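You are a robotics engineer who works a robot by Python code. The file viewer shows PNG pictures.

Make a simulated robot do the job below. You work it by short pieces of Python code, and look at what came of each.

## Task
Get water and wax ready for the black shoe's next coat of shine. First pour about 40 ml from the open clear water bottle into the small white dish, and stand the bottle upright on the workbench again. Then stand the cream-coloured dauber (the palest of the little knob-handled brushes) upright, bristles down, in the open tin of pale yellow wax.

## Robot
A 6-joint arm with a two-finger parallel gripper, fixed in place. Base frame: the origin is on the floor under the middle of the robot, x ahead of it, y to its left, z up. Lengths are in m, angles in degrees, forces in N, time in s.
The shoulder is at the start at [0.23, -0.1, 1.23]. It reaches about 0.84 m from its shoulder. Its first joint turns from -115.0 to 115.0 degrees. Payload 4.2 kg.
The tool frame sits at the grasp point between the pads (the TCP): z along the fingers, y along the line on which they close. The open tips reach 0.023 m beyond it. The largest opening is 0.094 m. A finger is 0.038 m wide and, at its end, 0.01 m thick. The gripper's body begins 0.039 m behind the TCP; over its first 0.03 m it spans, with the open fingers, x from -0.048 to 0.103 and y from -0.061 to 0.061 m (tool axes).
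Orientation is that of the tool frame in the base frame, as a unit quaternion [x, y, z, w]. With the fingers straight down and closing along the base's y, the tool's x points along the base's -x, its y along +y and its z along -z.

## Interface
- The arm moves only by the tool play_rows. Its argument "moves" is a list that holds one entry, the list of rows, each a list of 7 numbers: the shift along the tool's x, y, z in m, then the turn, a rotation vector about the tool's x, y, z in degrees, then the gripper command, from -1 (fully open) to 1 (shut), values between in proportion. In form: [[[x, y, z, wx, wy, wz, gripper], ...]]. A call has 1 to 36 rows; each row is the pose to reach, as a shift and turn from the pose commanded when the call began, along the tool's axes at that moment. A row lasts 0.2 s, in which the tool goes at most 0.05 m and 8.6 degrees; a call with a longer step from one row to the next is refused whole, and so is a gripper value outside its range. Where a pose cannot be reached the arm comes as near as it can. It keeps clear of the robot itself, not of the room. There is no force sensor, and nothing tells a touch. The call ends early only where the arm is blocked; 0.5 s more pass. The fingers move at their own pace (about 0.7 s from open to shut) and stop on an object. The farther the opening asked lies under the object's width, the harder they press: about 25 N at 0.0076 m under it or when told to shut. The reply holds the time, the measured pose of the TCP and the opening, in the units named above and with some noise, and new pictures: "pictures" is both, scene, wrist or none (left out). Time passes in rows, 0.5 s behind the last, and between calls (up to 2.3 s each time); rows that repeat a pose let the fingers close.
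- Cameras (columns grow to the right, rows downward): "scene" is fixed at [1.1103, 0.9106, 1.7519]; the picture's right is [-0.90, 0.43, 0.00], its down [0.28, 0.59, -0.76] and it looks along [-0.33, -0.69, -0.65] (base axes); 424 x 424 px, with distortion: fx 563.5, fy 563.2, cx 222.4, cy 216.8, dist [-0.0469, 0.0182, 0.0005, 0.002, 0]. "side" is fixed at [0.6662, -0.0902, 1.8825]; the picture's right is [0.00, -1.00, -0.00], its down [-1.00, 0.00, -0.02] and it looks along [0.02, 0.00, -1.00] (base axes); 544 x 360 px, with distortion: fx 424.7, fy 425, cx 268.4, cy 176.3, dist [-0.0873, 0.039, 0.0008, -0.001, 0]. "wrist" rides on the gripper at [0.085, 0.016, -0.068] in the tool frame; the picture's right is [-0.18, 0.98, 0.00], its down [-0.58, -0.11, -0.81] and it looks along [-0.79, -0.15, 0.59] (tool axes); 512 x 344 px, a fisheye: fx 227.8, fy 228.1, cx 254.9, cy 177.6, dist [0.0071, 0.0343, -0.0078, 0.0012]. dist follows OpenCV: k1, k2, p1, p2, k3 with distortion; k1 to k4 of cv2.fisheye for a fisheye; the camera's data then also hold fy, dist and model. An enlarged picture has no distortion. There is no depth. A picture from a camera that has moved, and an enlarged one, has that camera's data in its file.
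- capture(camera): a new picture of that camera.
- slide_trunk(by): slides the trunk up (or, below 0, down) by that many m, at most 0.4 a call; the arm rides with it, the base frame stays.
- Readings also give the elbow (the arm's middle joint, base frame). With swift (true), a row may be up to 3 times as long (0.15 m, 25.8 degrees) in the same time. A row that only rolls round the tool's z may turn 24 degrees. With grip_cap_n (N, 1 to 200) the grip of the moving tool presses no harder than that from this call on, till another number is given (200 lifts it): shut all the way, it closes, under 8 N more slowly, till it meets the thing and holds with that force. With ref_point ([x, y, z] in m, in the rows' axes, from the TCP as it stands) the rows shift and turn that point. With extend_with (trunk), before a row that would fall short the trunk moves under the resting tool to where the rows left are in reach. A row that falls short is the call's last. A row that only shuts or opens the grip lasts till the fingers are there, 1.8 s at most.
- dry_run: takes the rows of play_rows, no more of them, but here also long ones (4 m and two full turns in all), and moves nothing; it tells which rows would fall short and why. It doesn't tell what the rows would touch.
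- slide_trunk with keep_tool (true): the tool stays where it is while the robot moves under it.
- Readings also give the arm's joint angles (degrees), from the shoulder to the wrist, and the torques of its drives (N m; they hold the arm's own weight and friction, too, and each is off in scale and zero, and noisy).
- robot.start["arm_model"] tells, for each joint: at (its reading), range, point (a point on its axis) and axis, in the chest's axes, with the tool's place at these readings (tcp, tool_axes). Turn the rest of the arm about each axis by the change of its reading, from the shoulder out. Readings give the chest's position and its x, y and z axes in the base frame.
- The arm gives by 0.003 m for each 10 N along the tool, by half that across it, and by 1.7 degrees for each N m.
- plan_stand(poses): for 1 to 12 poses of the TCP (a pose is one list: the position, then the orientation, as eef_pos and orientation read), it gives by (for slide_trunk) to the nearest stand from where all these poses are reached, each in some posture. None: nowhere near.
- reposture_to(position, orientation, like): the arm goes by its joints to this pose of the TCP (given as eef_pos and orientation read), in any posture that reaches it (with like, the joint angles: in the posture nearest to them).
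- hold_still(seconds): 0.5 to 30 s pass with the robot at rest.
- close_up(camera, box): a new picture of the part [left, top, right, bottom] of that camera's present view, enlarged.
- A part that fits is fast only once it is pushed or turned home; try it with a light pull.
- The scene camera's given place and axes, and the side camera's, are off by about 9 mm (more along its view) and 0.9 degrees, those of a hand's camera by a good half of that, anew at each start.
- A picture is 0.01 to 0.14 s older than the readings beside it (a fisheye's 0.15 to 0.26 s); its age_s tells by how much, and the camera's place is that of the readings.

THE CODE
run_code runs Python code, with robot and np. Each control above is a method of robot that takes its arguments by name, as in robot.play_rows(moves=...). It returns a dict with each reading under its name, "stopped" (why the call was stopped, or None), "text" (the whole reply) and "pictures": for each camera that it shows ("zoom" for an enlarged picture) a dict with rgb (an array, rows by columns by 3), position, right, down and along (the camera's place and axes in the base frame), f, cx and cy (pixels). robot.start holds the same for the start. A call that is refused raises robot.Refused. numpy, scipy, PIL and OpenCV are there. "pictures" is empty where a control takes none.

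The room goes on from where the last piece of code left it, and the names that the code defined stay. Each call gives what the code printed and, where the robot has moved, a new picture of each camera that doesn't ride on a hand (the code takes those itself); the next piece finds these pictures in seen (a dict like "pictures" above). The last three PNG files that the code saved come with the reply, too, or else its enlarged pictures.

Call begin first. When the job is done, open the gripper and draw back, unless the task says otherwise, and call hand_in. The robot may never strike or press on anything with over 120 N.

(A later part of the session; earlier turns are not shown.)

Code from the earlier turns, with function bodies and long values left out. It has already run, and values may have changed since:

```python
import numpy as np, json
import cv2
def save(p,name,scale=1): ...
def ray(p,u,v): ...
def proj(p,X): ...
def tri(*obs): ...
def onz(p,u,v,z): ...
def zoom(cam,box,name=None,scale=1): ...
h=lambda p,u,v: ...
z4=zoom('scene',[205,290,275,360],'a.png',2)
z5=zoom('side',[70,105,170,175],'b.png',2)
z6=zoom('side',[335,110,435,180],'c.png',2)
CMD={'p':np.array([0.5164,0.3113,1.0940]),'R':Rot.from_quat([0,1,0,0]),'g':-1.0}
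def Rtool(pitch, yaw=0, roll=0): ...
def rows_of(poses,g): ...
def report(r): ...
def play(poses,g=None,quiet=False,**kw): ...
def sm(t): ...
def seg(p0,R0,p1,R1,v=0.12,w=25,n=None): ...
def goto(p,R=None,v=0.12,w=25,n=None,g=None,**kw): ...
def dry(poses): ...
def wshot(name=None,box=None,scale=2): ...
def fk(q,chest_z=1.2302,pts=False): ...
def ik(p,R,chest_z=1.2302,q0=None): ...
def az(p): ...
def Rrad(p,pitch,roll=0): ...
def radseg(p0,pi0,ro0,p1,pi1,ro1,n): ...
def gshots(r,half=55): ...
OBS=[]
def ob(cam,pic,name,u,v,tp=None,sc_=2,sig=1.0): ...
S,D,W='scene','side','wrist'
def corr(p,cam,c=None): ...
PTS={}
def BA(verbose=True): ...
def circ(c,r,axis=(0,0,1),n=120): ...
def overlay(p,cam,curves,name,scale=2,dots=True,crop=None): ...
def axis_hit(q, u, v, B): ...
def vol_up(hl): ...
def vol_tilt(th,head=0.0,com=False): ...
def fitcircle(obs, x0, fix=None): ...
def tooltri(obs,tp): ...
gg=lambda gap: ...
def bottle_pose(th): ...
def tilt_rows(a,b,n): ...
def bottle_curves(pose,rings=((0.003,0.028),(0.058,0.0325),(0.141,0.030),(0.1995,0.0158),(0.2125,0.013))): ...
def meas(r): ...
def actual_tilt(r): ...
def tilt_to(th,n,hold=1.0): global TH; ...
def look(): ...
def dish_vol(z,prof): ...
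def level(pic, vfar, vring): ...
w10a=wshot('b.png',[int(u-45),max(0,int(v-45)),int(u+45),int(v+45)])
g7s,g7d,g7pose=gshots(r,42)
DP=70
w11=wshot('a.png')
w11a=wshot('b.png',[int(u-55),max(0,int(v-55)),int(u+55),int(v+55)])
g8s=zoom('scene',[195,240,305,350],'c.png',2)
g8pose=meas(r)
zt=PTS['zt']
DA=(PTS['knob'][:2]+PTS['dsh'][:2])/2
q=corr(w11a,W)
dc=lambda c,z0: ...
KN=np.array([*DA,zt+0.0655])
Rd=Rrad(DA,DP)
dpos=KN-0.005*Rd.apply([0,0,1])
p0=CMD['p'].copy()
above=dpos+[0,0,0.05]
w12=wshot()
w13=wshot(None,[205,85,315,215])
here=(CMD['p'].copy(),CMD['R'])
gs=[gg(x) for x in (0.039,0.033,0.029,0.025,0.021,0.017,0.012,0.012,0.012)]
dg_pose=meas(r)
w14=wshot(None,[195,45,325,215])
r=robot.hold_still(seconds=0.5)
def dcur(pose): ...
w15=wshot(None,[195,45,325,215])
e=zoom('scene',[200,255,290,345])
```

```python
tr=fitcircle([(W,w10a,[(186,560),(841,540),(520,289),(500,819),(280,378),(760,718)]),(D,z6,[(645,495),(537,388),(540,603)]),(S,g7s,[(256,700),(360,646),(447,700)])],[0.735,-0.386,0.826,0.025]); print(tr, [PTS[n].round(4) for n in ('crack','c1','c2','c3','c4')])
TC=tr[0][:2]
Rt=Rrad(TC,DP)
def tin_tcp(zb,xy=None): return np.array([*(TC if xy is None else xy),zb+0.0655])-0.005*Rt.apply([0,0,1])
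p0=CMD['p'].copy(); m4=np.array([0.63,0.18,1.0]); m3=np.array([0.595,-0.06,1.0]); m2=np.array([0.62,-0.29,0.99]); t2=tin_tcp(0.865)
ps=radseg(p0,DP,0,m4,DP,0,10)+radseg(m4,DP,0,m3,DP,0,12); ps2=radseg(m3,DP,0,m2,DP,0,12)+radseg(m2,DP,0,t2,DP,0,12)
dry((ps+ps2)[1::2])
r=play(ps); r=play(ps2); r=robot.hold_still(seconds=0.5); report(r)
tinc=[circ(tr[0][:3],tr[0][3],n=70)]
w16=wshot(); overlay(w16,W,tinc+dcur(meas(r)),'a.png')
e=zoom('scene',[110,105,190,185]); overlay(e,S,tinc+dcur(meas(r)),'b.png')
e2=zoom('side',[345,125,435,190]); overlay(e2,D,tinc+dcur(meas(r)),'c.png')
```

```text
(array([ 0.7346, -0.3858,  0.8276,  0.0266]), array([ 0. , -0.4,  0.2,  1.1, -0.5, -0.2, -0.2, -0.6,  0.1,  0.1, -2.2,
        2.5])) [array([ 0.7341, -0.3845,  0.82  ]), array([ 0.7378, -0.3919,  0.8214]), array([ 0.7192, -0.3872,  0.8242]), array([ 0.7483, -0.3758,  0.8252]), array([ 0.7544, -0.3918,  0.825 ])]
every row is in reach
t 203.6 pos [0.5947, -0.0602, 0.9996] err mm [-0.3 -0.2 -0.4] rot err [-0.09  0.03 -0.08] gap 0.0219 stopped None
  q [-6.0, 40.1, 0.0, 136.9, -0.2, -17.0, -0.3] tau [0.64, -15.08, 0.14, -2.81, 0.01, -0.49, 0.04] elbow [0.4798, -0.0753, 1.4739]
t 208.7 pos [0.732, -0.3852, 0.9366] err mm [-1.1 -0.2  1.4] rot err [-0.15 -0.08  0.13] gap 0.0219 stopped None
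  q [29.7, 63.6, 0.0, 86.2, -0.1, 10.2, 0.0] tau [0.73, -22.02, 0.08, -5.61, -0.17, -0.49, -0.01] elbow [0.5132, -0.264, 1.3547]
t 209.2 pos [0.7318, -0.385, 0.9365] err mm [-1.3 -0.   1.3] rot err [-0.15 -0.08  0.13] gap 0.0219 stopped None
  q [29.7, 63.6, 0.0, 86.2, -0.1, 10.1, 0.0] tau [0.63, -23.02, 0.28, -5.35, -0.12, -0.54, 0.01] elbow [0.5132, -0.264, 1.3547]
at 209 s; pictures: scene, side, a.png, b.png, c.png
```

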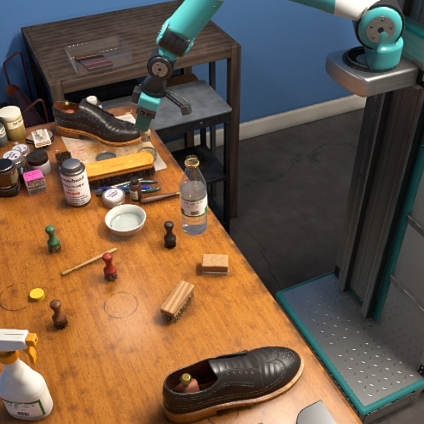

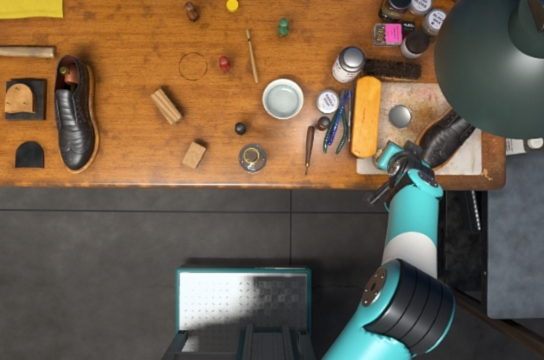

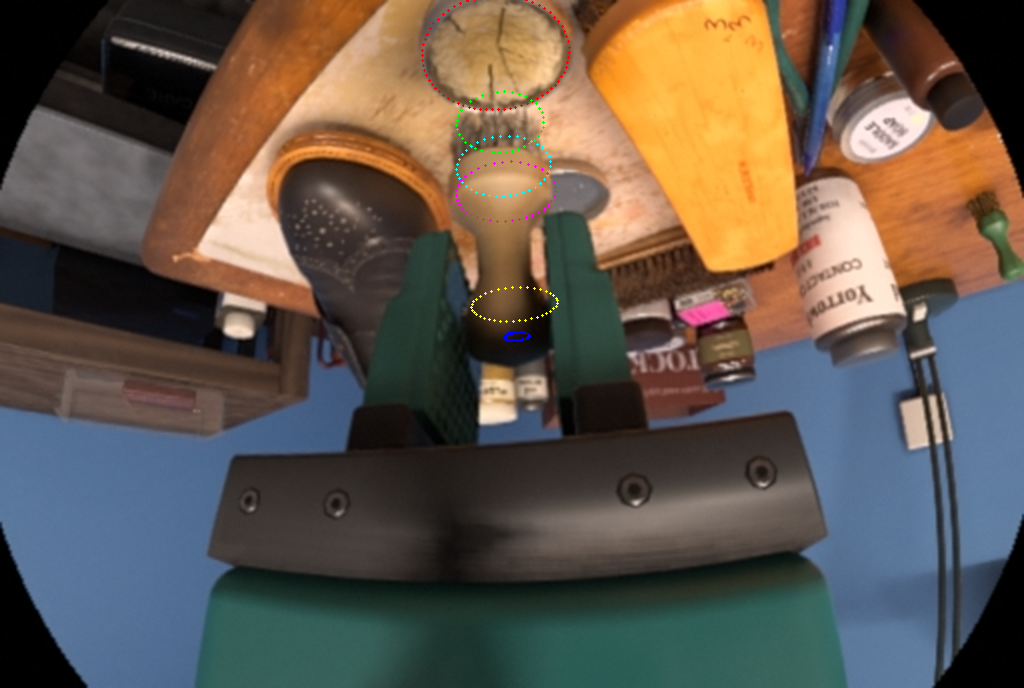

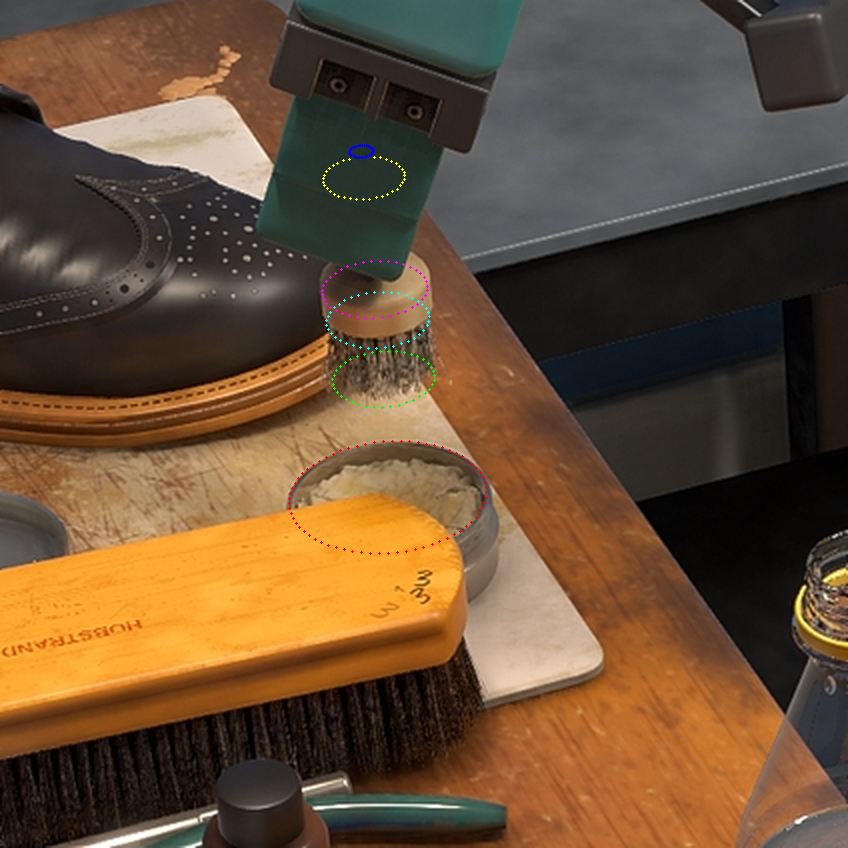

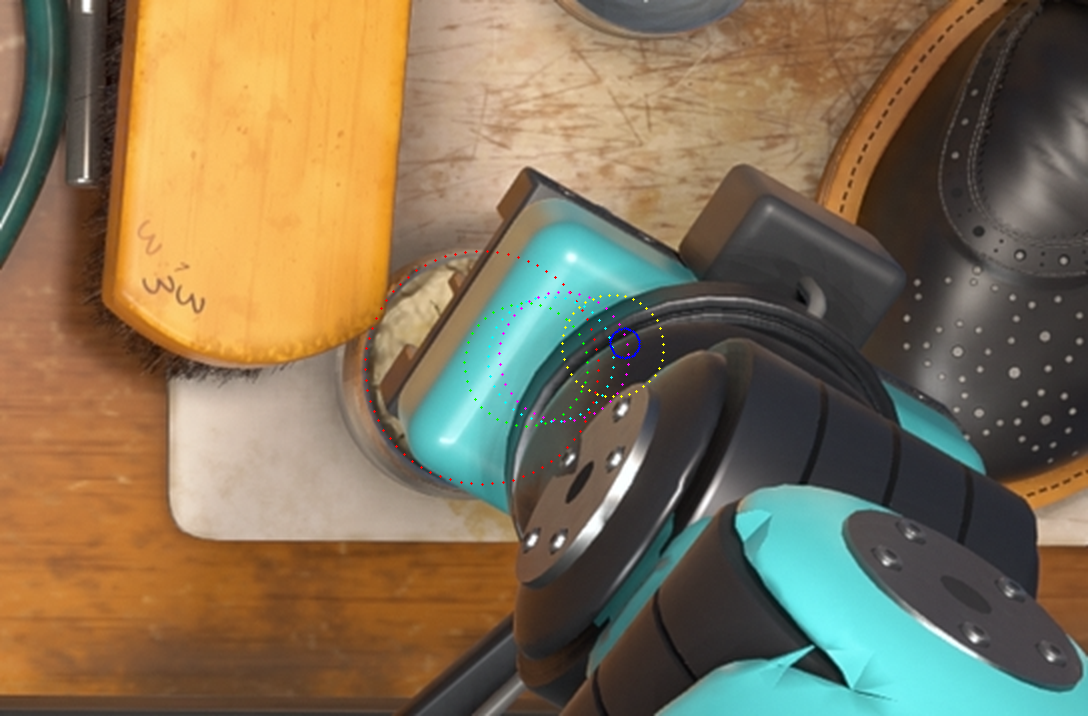

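```python
p0=CMD['p'].copy(); t3=tin_tcp(0.831,TC+[0.001,-0.0005])
r=play(radseg(p0,DP,0,t3,DP,0,10)); r=robot.hold_still(seconds=0.5); report(r)
def tinlook():
    ax=np.array([[*TC,z] for z in np.arange(0.82,0.90,0.005)])
    w=wshot(None,[195,15,315,165]); overlay(w,W,tinc+[ax],'a.png')
    e=zoom('scene',[112,112,182,182]); overlay(e,S,tinc+[ax],'b.png'); return w,e
T1=tinlook()
```

```text
t 211.4 pos [0.7344, -0.3866, 0.9003] err mm [ 0.3 -1.1 -0.9] rot err [-0.15 -0.08  0.13] gap 0.0219 stopped None
  q [29.6, 68.6, 0.0, 83.0, -0.1, 8.4, 0.0] tau [0.01, -22.96, 0.46, -5.82, 0.02, -0.52, 0.08] elbow [0.5255, -0.2699, 1.3211]
t 211.9 pos [0.7344, -0.3866, 0.9006] err mm [ 0.3 -1.1 -0.6] rot err [-0.15 -0.08  0.13] gap 0.0219 stopped None
  q [29.6, 68.6, 0.0, 83.0, -0.1, 8.4, 0.0] tau [0.81, -23.05, 0.79, -5.97, -0.01, -0.46, 0.03] elbow [0.5243, -0.2685, 1.3229]
at 212 s; pictures: scene, side, a.png, b.png
```

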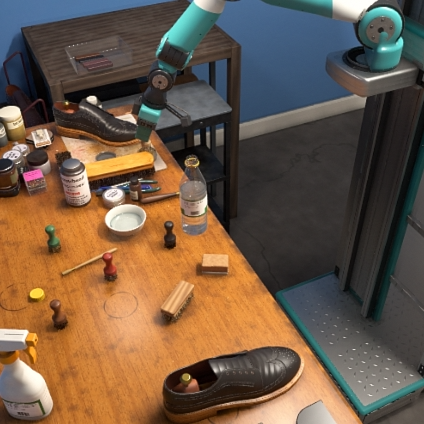

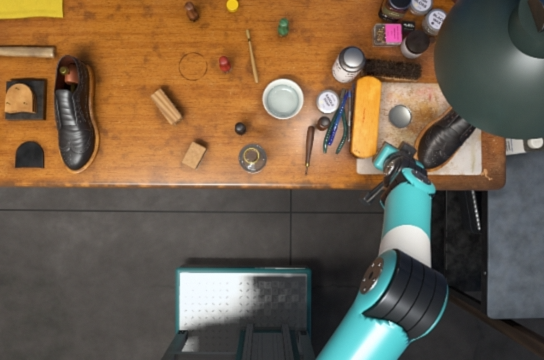

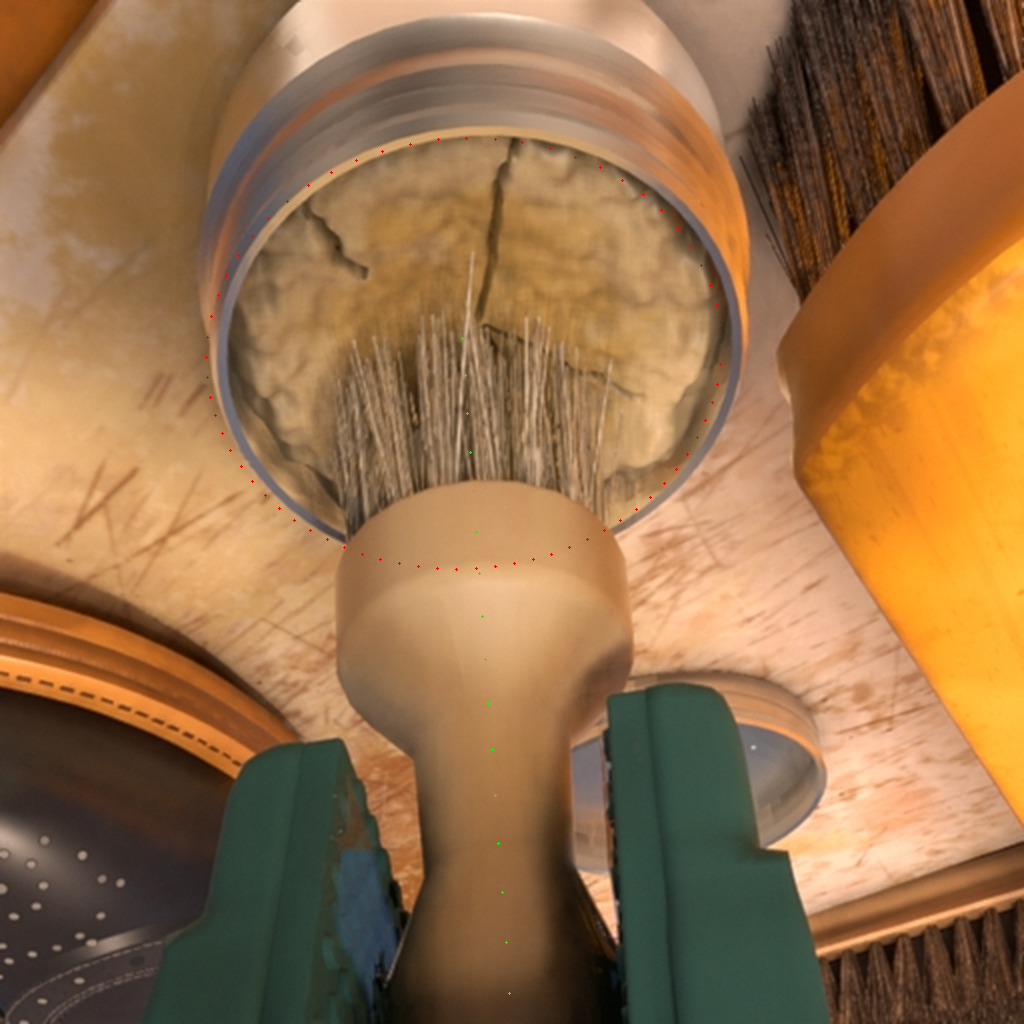

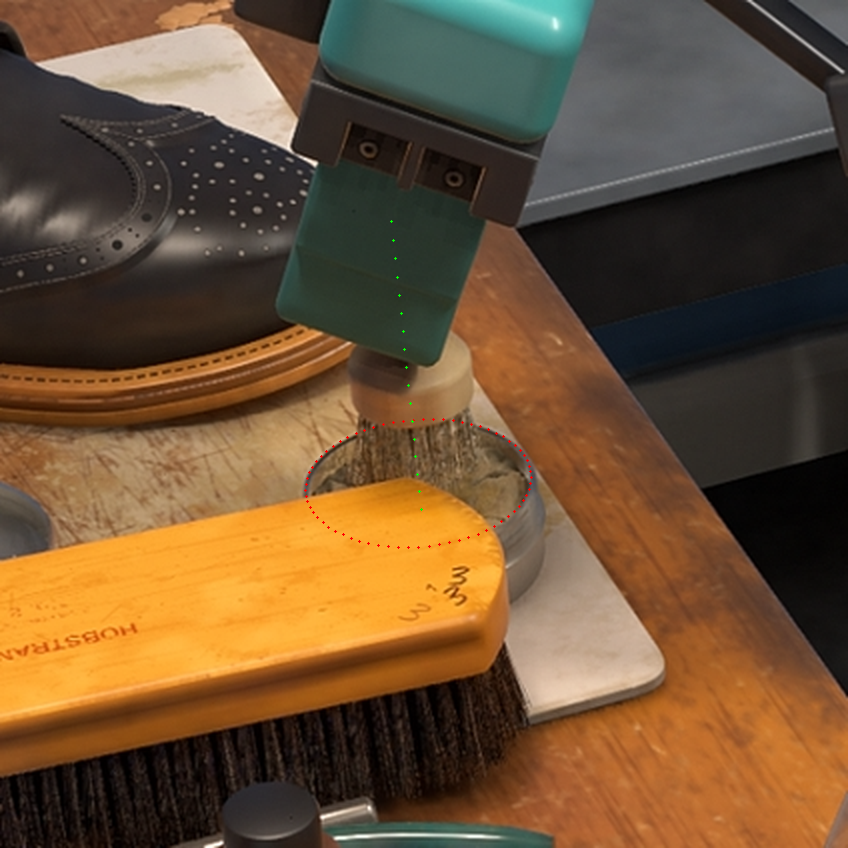

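```python
yl=Rt.apply([0,1,0]); XY=TC+[0.001,-0.0005]+0.001*yl[:2]
def gray(p): return cv2.cvtColor(p['rgb'],cv2.COLOR_RGB2GRAY).astype(np.float32)
def track(ref,cur,box):
    x0,y0,x1,y1=box; t=gray(ref)[y0:y1,x0:x1]; m=cv2.matchTemplate(gray(cur),t,cv2.TM_CCOEFF_NORMED); _,mx,_,(x,y)=cv2.minMaxLoc(m)
    f=lambda a,b,c:0.5*(a-c)/(a-2*b+c)
    dy=f(m[y-1,x],m[y,x],m[y+1,x]) if 0<y<m.shape[0]-1 else 0; dx=f(m[y,x-1],m[y,x],m[y,x+1]) if 0<x<m.shape[1]-1 else 0
    return round(float(x+dx-x0),1),round(float(y+dy-y0),1),round(mx,2)
def step(zb):
    t=tin_tcp(zb,XY); r=play(radseg(CMD['p'].copy(),DP,0,t,DP,0,3),quiet=True)
    rs=[robot.hold_still(seconds=0.5) for i in range(3)]
    w=wshot(None,[195,15,315,165])
    print(zb,'z err',np.round((np.mean([x['eef_pos'][2] for x in rs])-t[2])*1000,1),'tau',np.mean([x['joint torques'] for x in rs],0).round(2)[[1,3,5]],'tin',track(T1[0],w,(130,50,290,145)),'dauber',track(T1[0],w,(185,235,300,340)))
    return w
for zb in (0.828,0.8265,0.825,0.8235): w=step(zb)
T2=tinlook()
```

```text
0.828 z err 0.9 tau [-23.03  -5.74  -0.49] tin (-6.9, 10.9, 0.95) dauber (-0.0, 0.0, 1.0)
0.8265 z err 0.4 tau [-23.23  -5.56  -0.52] tin (-6.1, 20.1, 0.9) dauber (-0.0, 0.1, 0.99)
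0.825 z err -0.1 tau [-22.77  -5.46  -0.51] tin (-4.4, 29.7, 0.83) dauber (-0.0, 0.1, 0.99)
0.8235 z err 0.2 tau [-22.94  -5.53  -0.5 ] tin (-4.0, 34.6, 0.79) dauber (-0.0, 0.1, 0.99)
at 221 s; pictures: scene, side, a.png, b.png
```

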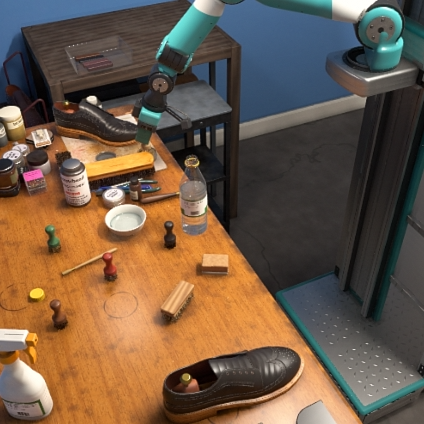

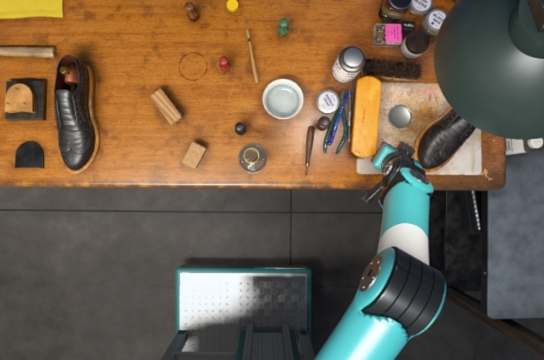

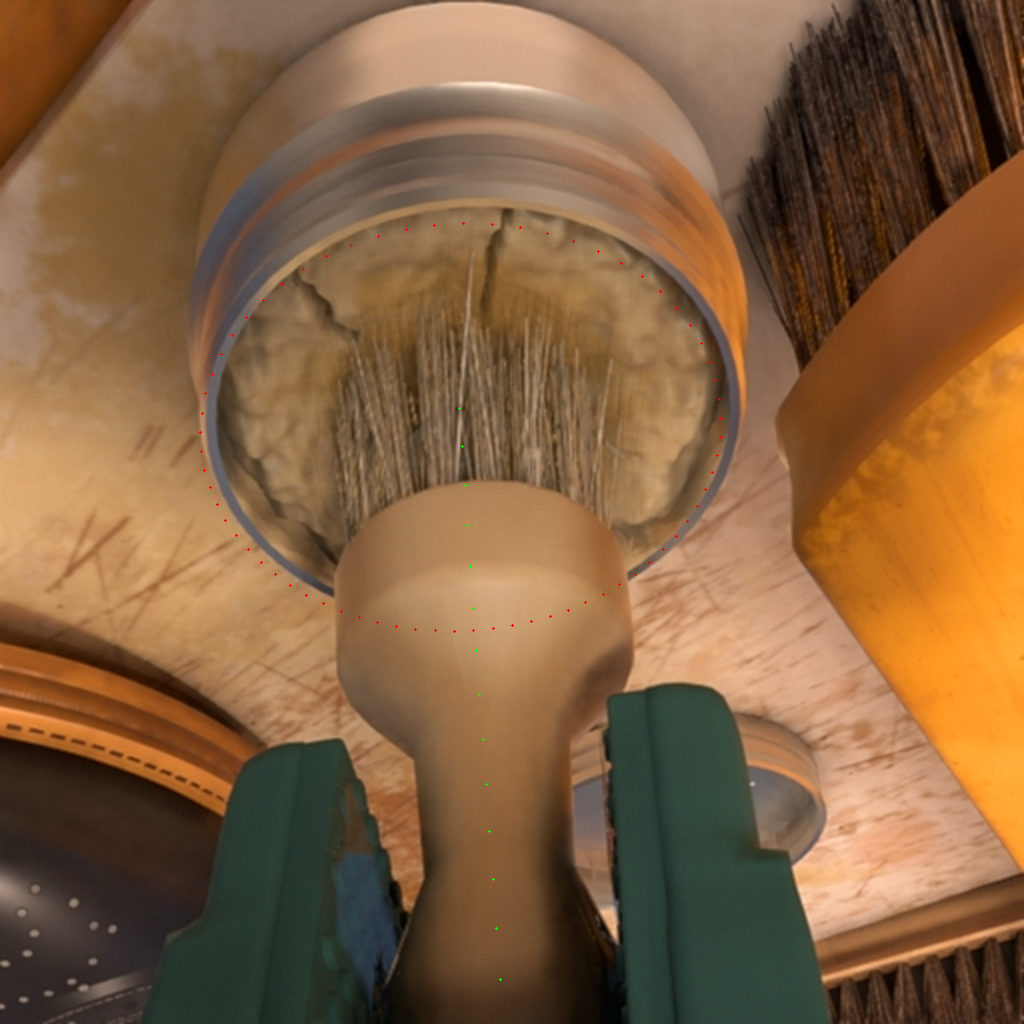

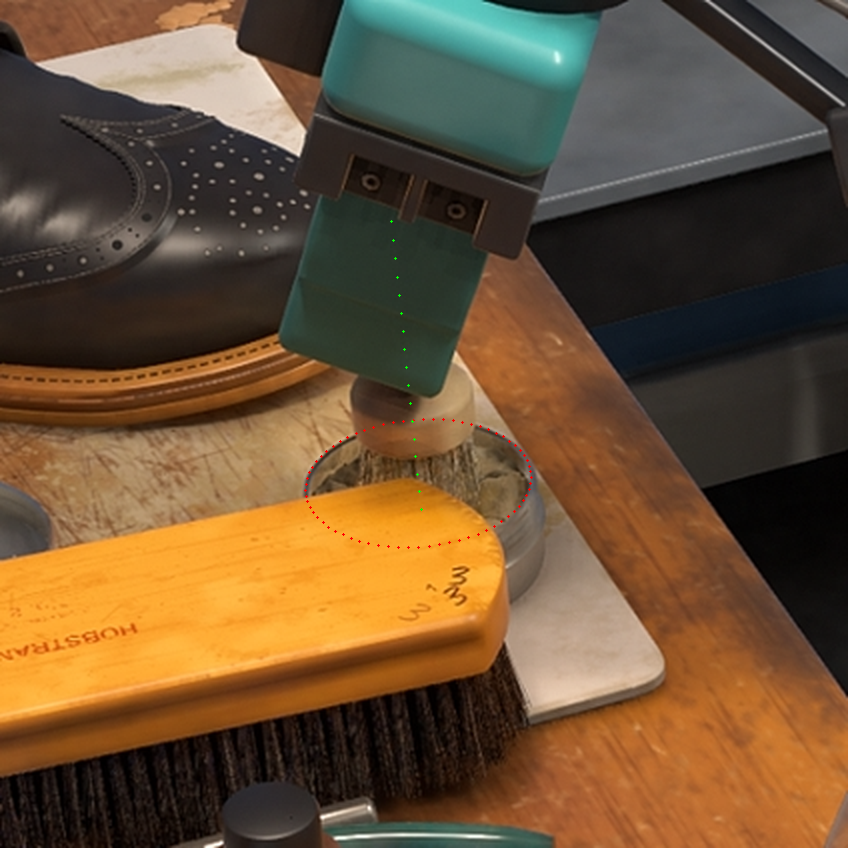

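```python
T1=T2
for zb in (0.8222,0.821): w=step(zb)
T3=tinlook()
```

```text
0.8222 z err 0.5 tau [-23.02  -5.23  -0.5 ] tin (0.3, 4.9, 0.99) dauber (-0.0, 0.0, 1.0)
0.821 z err -0.3 tau [-23.11  -5.52  -0.49] tin (0.7, 9.8, 0.98) dauber (-0.0, 0.0, 1.0)
at 226 s; pictures: scene, side, a.png, b.png
```

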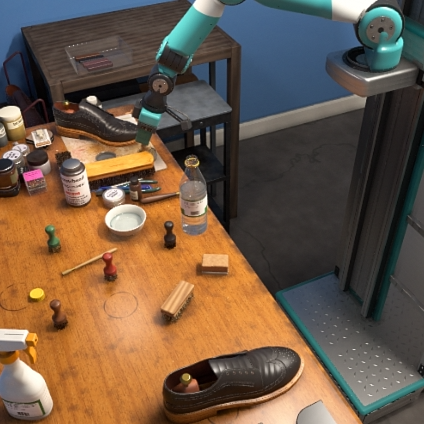

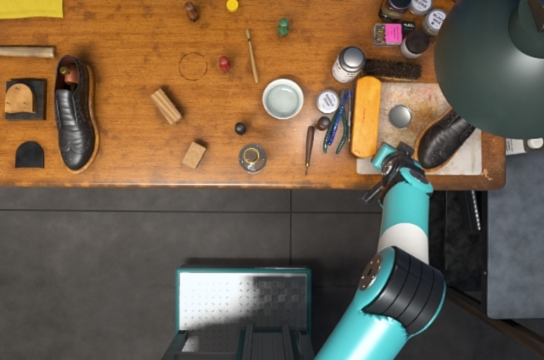

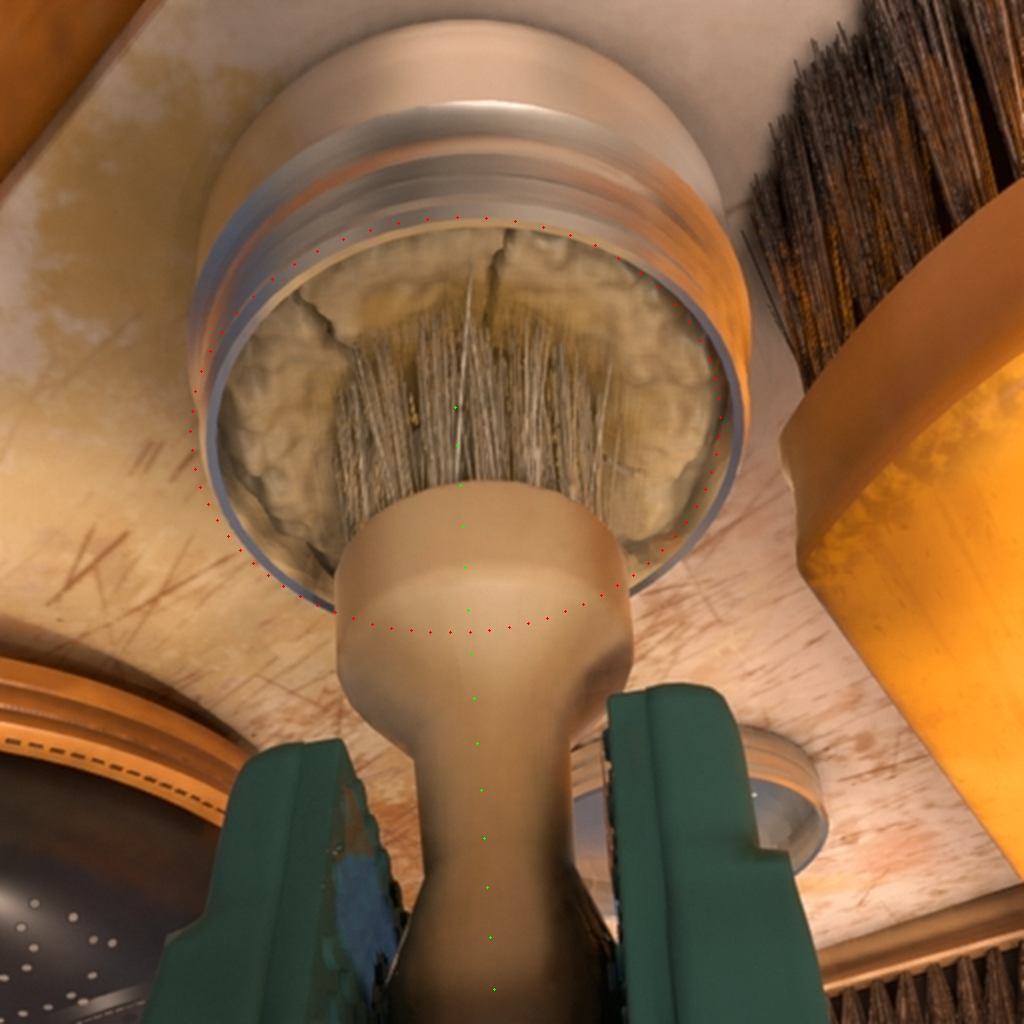

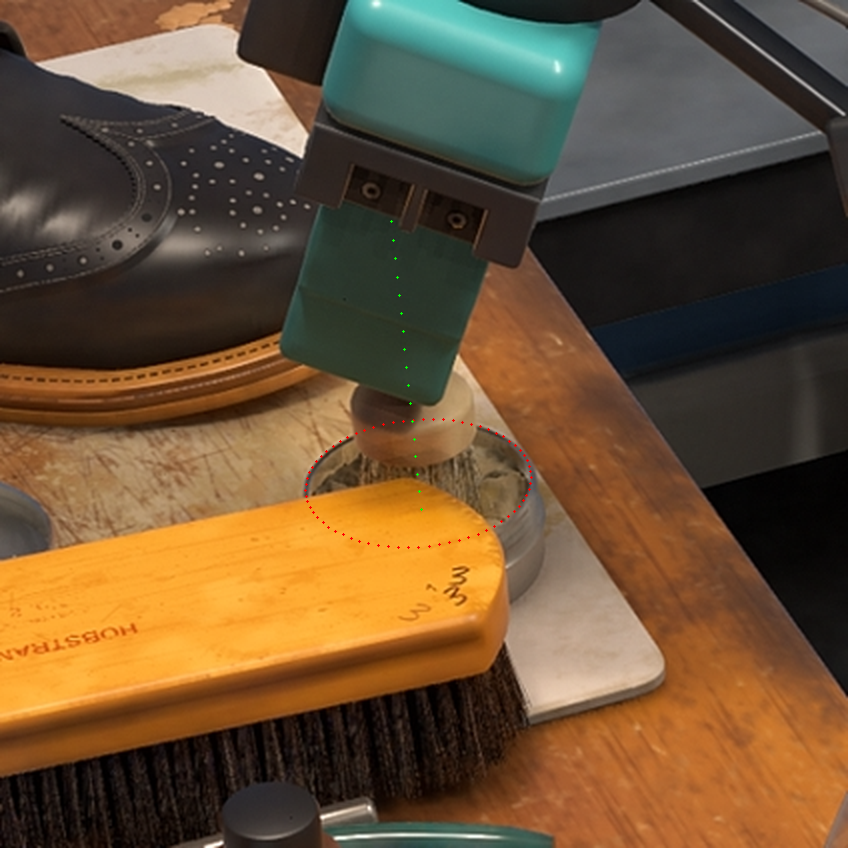

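```python
T1=T3; prev=0
for zb in (0.8198,0.8186,0.8174):
    w=step(zb); a=track(T1[0],w,(130,50,290,145)); b=track(T1[0],w,(185,235,300,340))
    if abs(b[1])>0.4 or a[1]-prev<1.5: break
    prev=a[1]
T4=tinlook()
```

```text
0.8198 z err 0.6 tau [-21.32  -4.6   -0.22] tin (-0.2, 0.4, 0.99) dauber (-0.1, -0.1, 0.99)
at 228 s; pictures: scene, side, a.png, b.png
```

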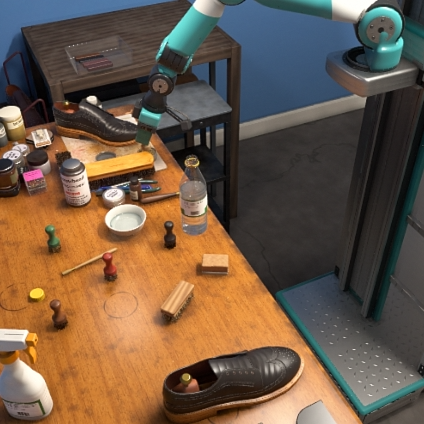

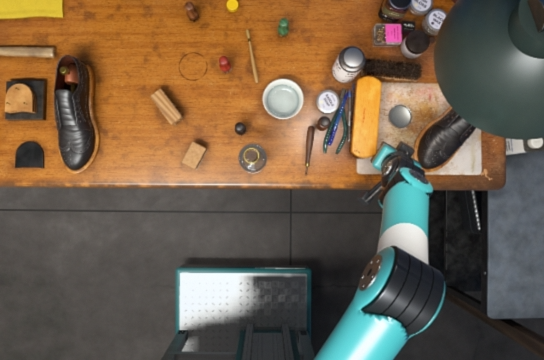

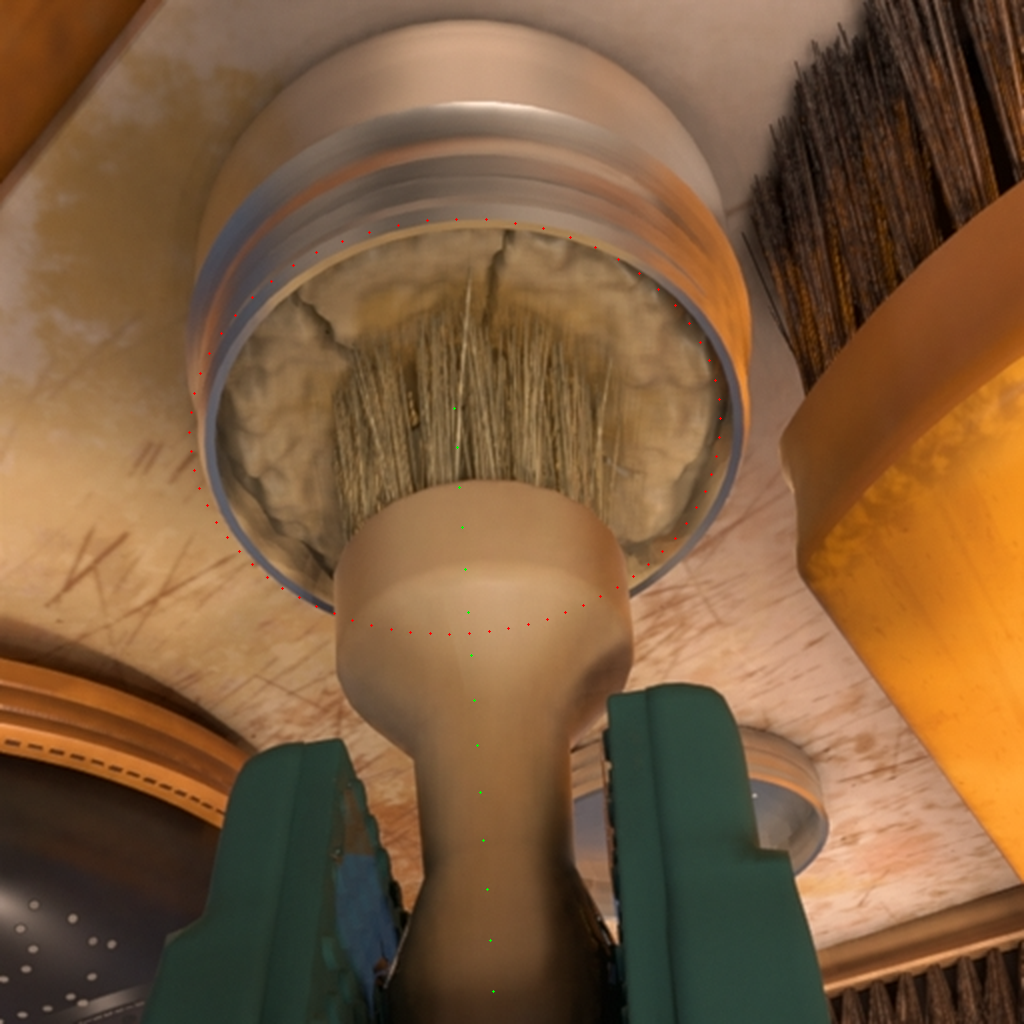

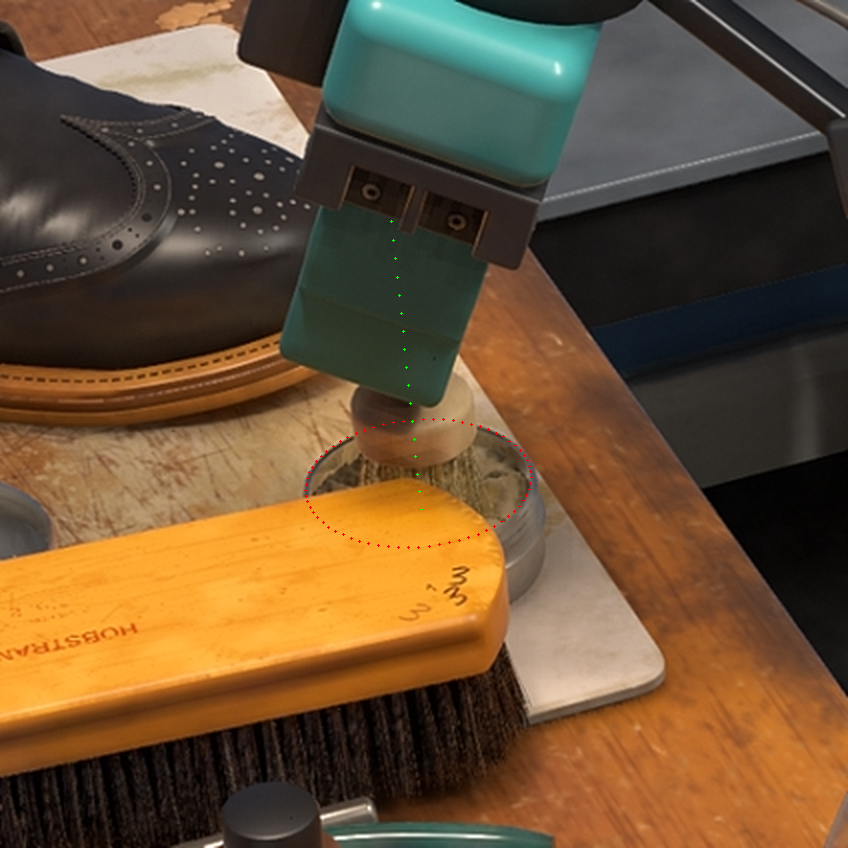

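```python
t=tin_tcp(0.8203,XY); r=play(radseg(CMD['p'].copy(),DP,0,t,DP,0,3))
here=(CMD['p'].copy(),CMD['R'])
gs=[gg(x) for x in (0.017,0.021,0.025,0.029,0.033,0.038,0.044,0.05,0.05)]
r=play([here]*len(gs),gs); r=robot.hold_still(seconds=1); report(r)
T5=tinlook(); print(track(T4[0],T5[0],(130,50,290,145)),track(T4[0],T5[0],(185,235,300,340)))
```

```text
t 228.6 pos [0.7349, -0.385, 0.8906] err mm [ 0.3 -0.4  0.1] rot err [ 0.02 -0.    0.2 ] gap 0.0219 stopped None
  q [29.5, 70.1, 0.0, 82.0, 0.0, 7.9, 0.1] tau [0.24, -20.9, 0.16, -4.73, -0.05, -0.31, 0.02] elbow [0.5313, -0.2705, 1.3125]
t 231.0 pos [0.7341, -0.386, 0.8908] err mm [-0.5 -1.4  0.3] rot err [0.05 0.11 0.2 ] gap 0.0503 stopped None
  q [29.5, 70.3, 0.0, 81.9, -0.1, 8.0, 0.1] tau [0.18, -22.79, 0.06, -5.41, -0.07, -0.5, -0.02] elbow [0.5313, -0.2705, 1.3125]
t 232.0 pos [0.7341, -0.386, 0.8908] err mm [-0.5 -1.4  0.3] rot err [0.05 0.11 0.2 ] gap 0.0503 stopped None
  q [29.5, 70.3, 0.0, 81.9, -0.1, 8.0, 0.1] tau [0.59, -22.71, 0.75, -5.38, -0.1, -0.56, 0.03] elbow [0.5313, -0.2705, 1.3125]
(1.9, 5.5, 0.98) (2.1, 5.2, 0.98)
at 232 s; pictures: scene, side, a.png, b.png
```

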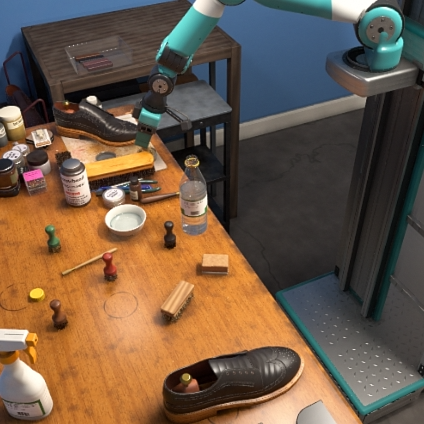

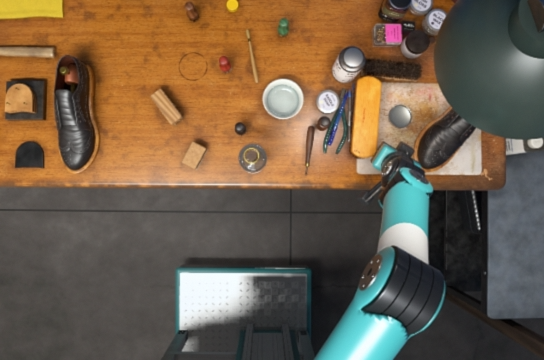

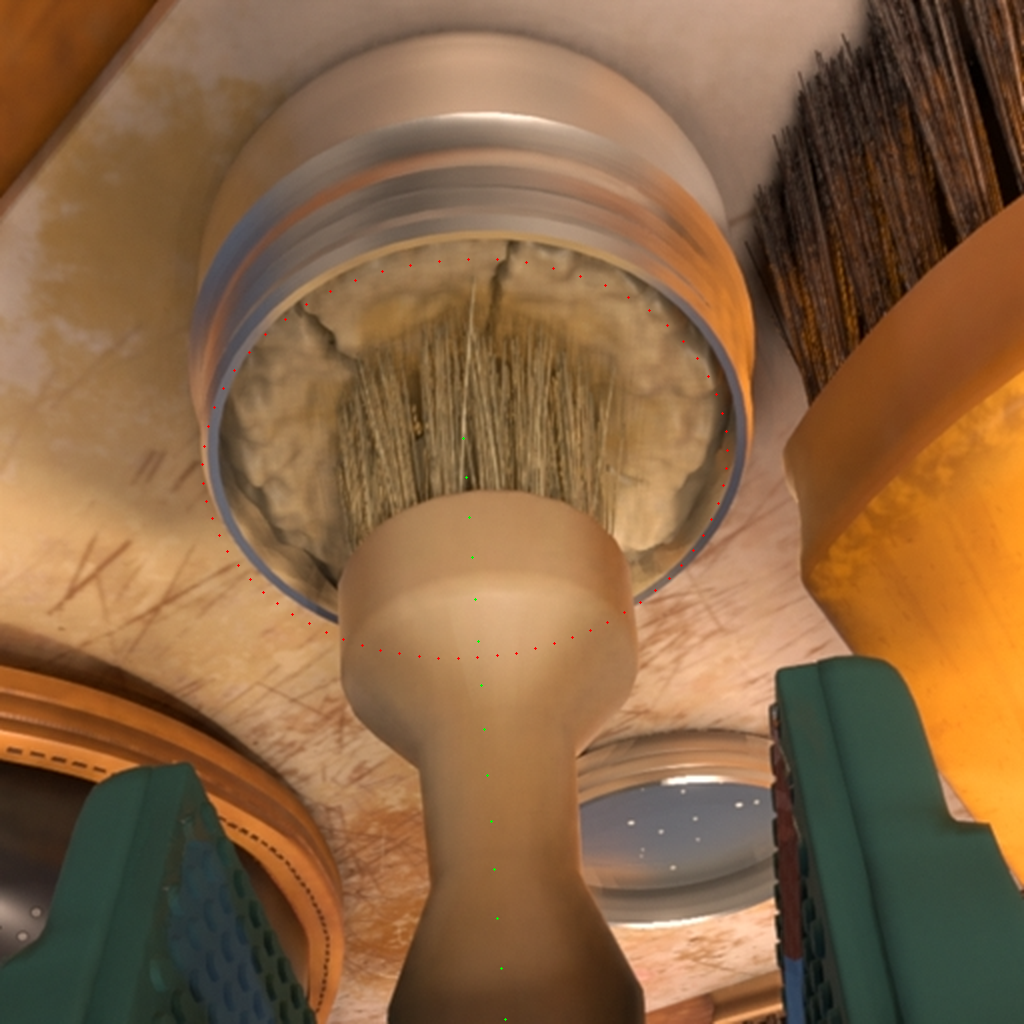

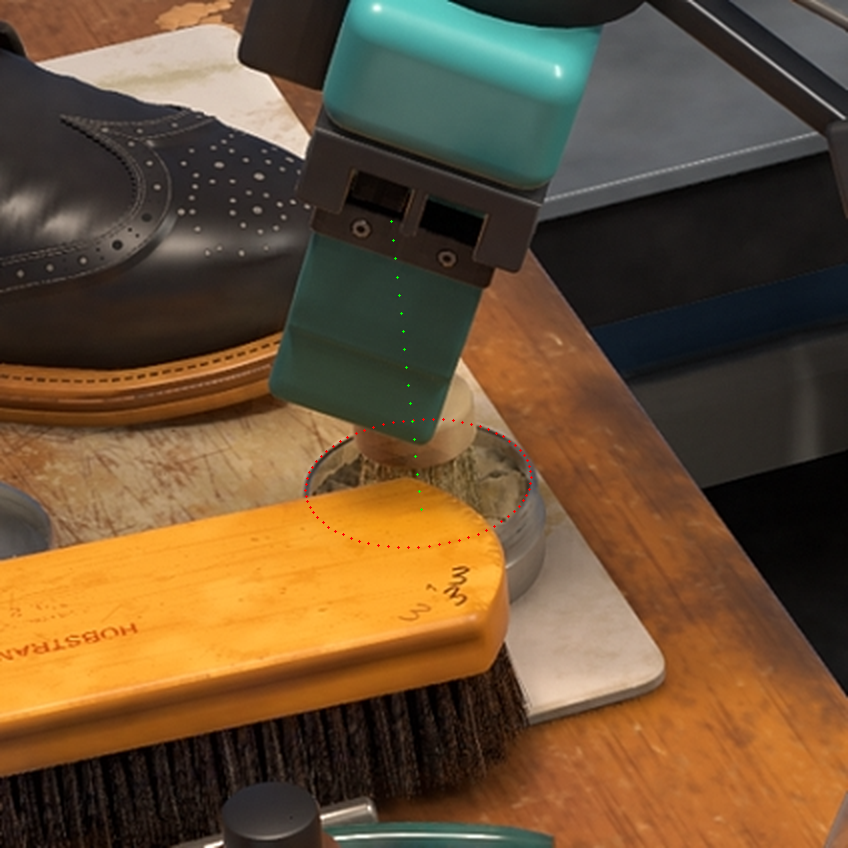

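```python
p0=CMD['p'].copy(); up=p0+[0,0,0.09]
r=play(radseg(p0,DP,0,up,DP,0,10))
fin=np.array([0.55,-0.30,1.05])
ps=radseg(up,DP,0,fin,85,0,12); dry(ps[1::2])
r=play(ps,-1.0); r=robot.hold_still(seconds=5); report(r)
e=zoom('scene',[105,115,225,245],'a.png',2); e2=zoom('side',[220,65,420,190],'b.png',2)
w=wshot(); u,v=proj(corr(w,W),[*TC,0.85])[0]; wz=wshot('c.png',[int(u-35),int(v-35),int(u+35),int(v+35)])
```

```text
t 234.3 pos [0.7351, -0.387, 0.9809] err mm [ 0.5 -2.4  0.4] rot err [0.05 0.11 0.2 ] gap 0.0503 stopped None
  q [29.5, 58.0, 0.0, 88.1, -0.1, 14.1, 0.2] tau [0.24, -22.46, 0.43, -6.14, -0.14, -0.39, -0.04] elbow [0.5065, -0.2557, 1.3835]
every row is in reach
t 237.0 pos [0.5496, -0.2997, 1.0488] err mm [-0.4  0.3 -1.2] rot err [-0.19  0.17  0.05] gap 0.0939 stopped None
  q [32.2, 32.7, 0.0, 126.9, -0.2, 15.5, -0.1] tau [0.87, -14.94, 0.39, -4.66, -0.15, -0.24, 0.03] elbow [0.4112, -0.2131, 1.505]
t 242.0 pos [0.5507, -0.3001, 1.0505] err mm [ 0.7 -0.1  0.5] rot err [-0.19  0.17  0.05] gap 0.0939 stopped None
  q [32.2, 32.8, 0.0, 126.8, -0.2, 15.5, -0.1] tau [0.08, -15.13, -0.08, -4.28, -0.13, -0.16, 0.0] elbow [0.4112, -0.2131, 1.505]
at 242 s; pictures: scene, side, a.png, b.png, c.png
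```

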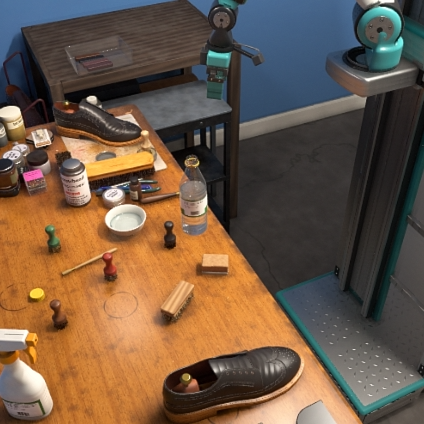

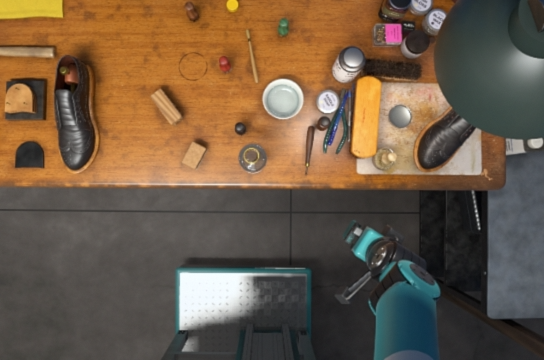

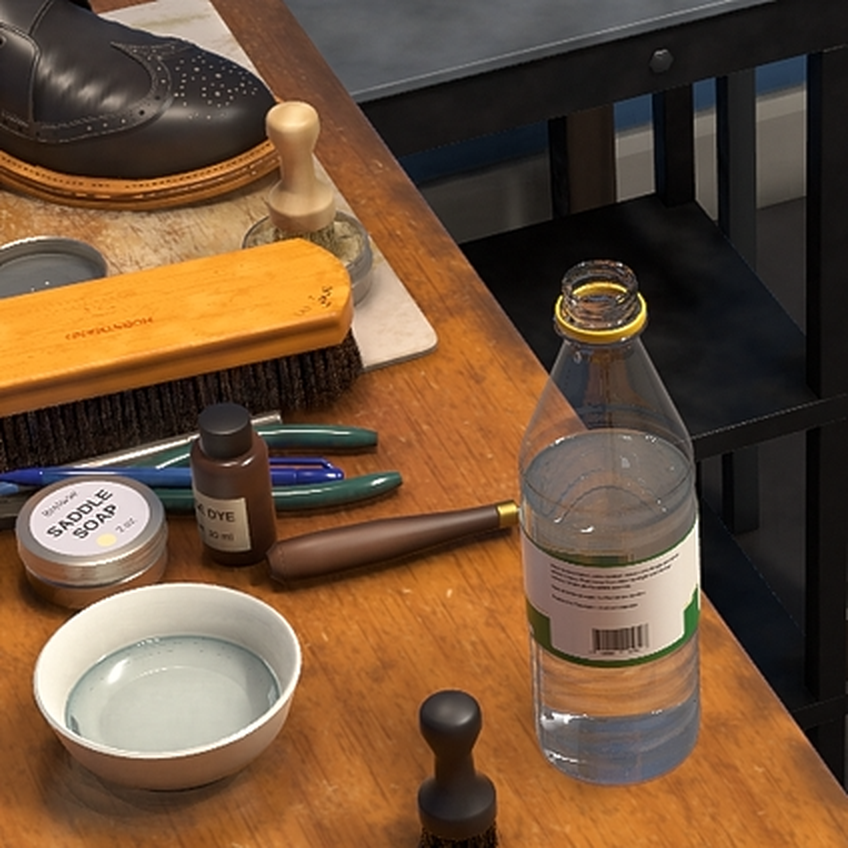

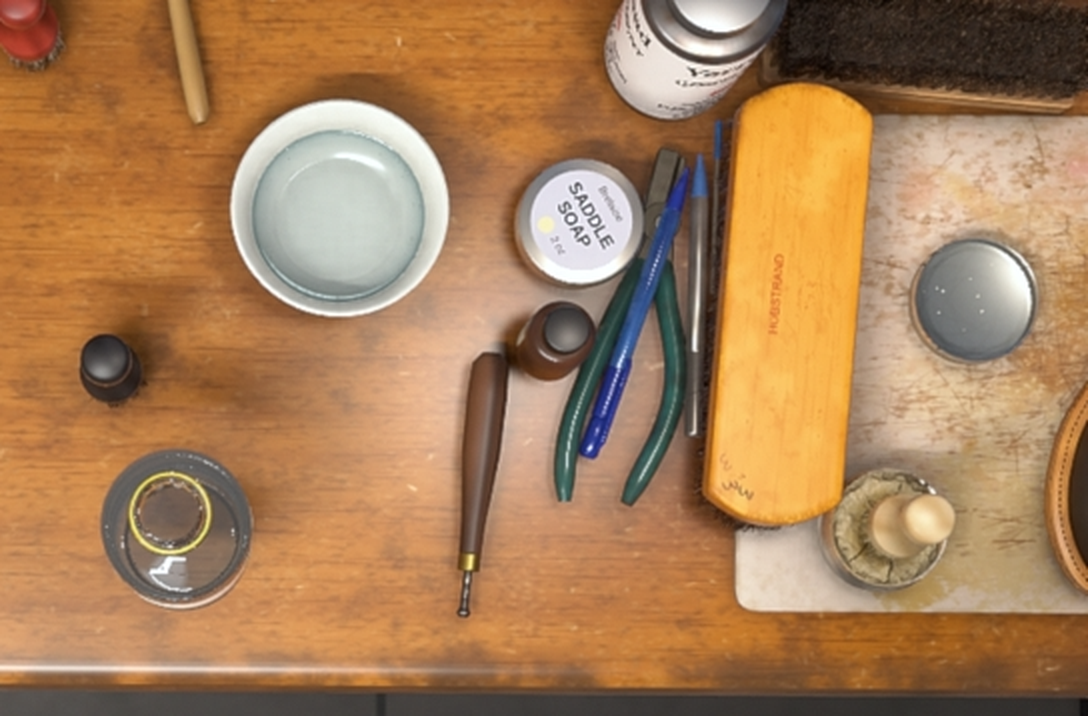

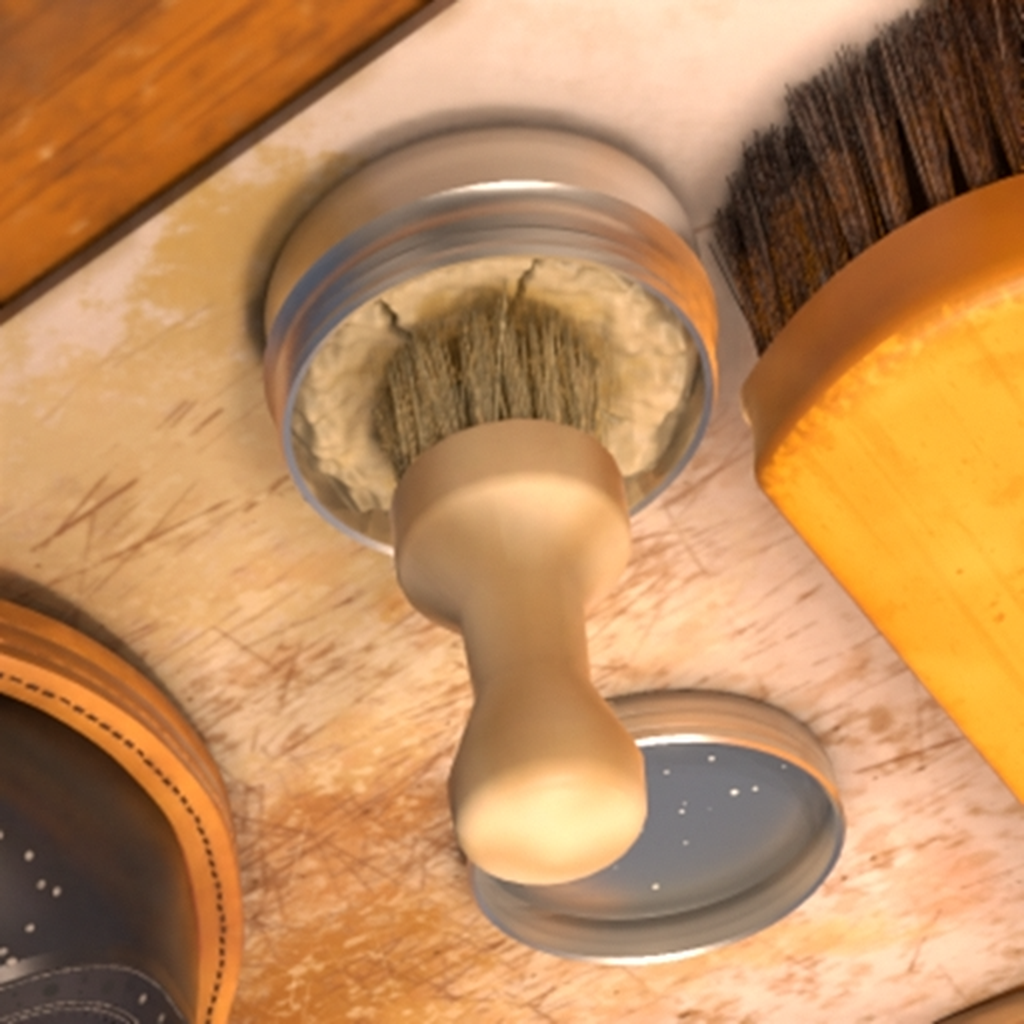

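```python
k=tri((corr(e,S),293/2,124/2),(corr(e2,D),927/2,519/2)); b=tri((corr(e,S),301/2,199/2),(corr(e2,D),902/2,524/2))
print(k,b,'tin',TC,'lean deg',np.degrees(np.arctan2(np.linalg.norm(k[0][:2]-b[0][:2]),k[0][2]-b[0][2])))
print('bottle ring',tri((corr(e,S),601/2,312/2),(corr(e2,D),171/2,513/2)))
```

```text
(array([ 0.734 , -0.3853,  0.888 ]), [0.0002, 0.0002]) (array([ 0.7341, -0.3853,  0.8497]), [0.0, 0.0]) tin [ 0.7346 -0.3858] lean deg 0.14959699560248937
bottle ring (array([ 0.7266, -0.0594,  0.9986]), [0.0001, 0.0001])
at 242 s; pictures: none, as the robot has not moved
```

Request:
hand_in()

```text
Handed in.
```

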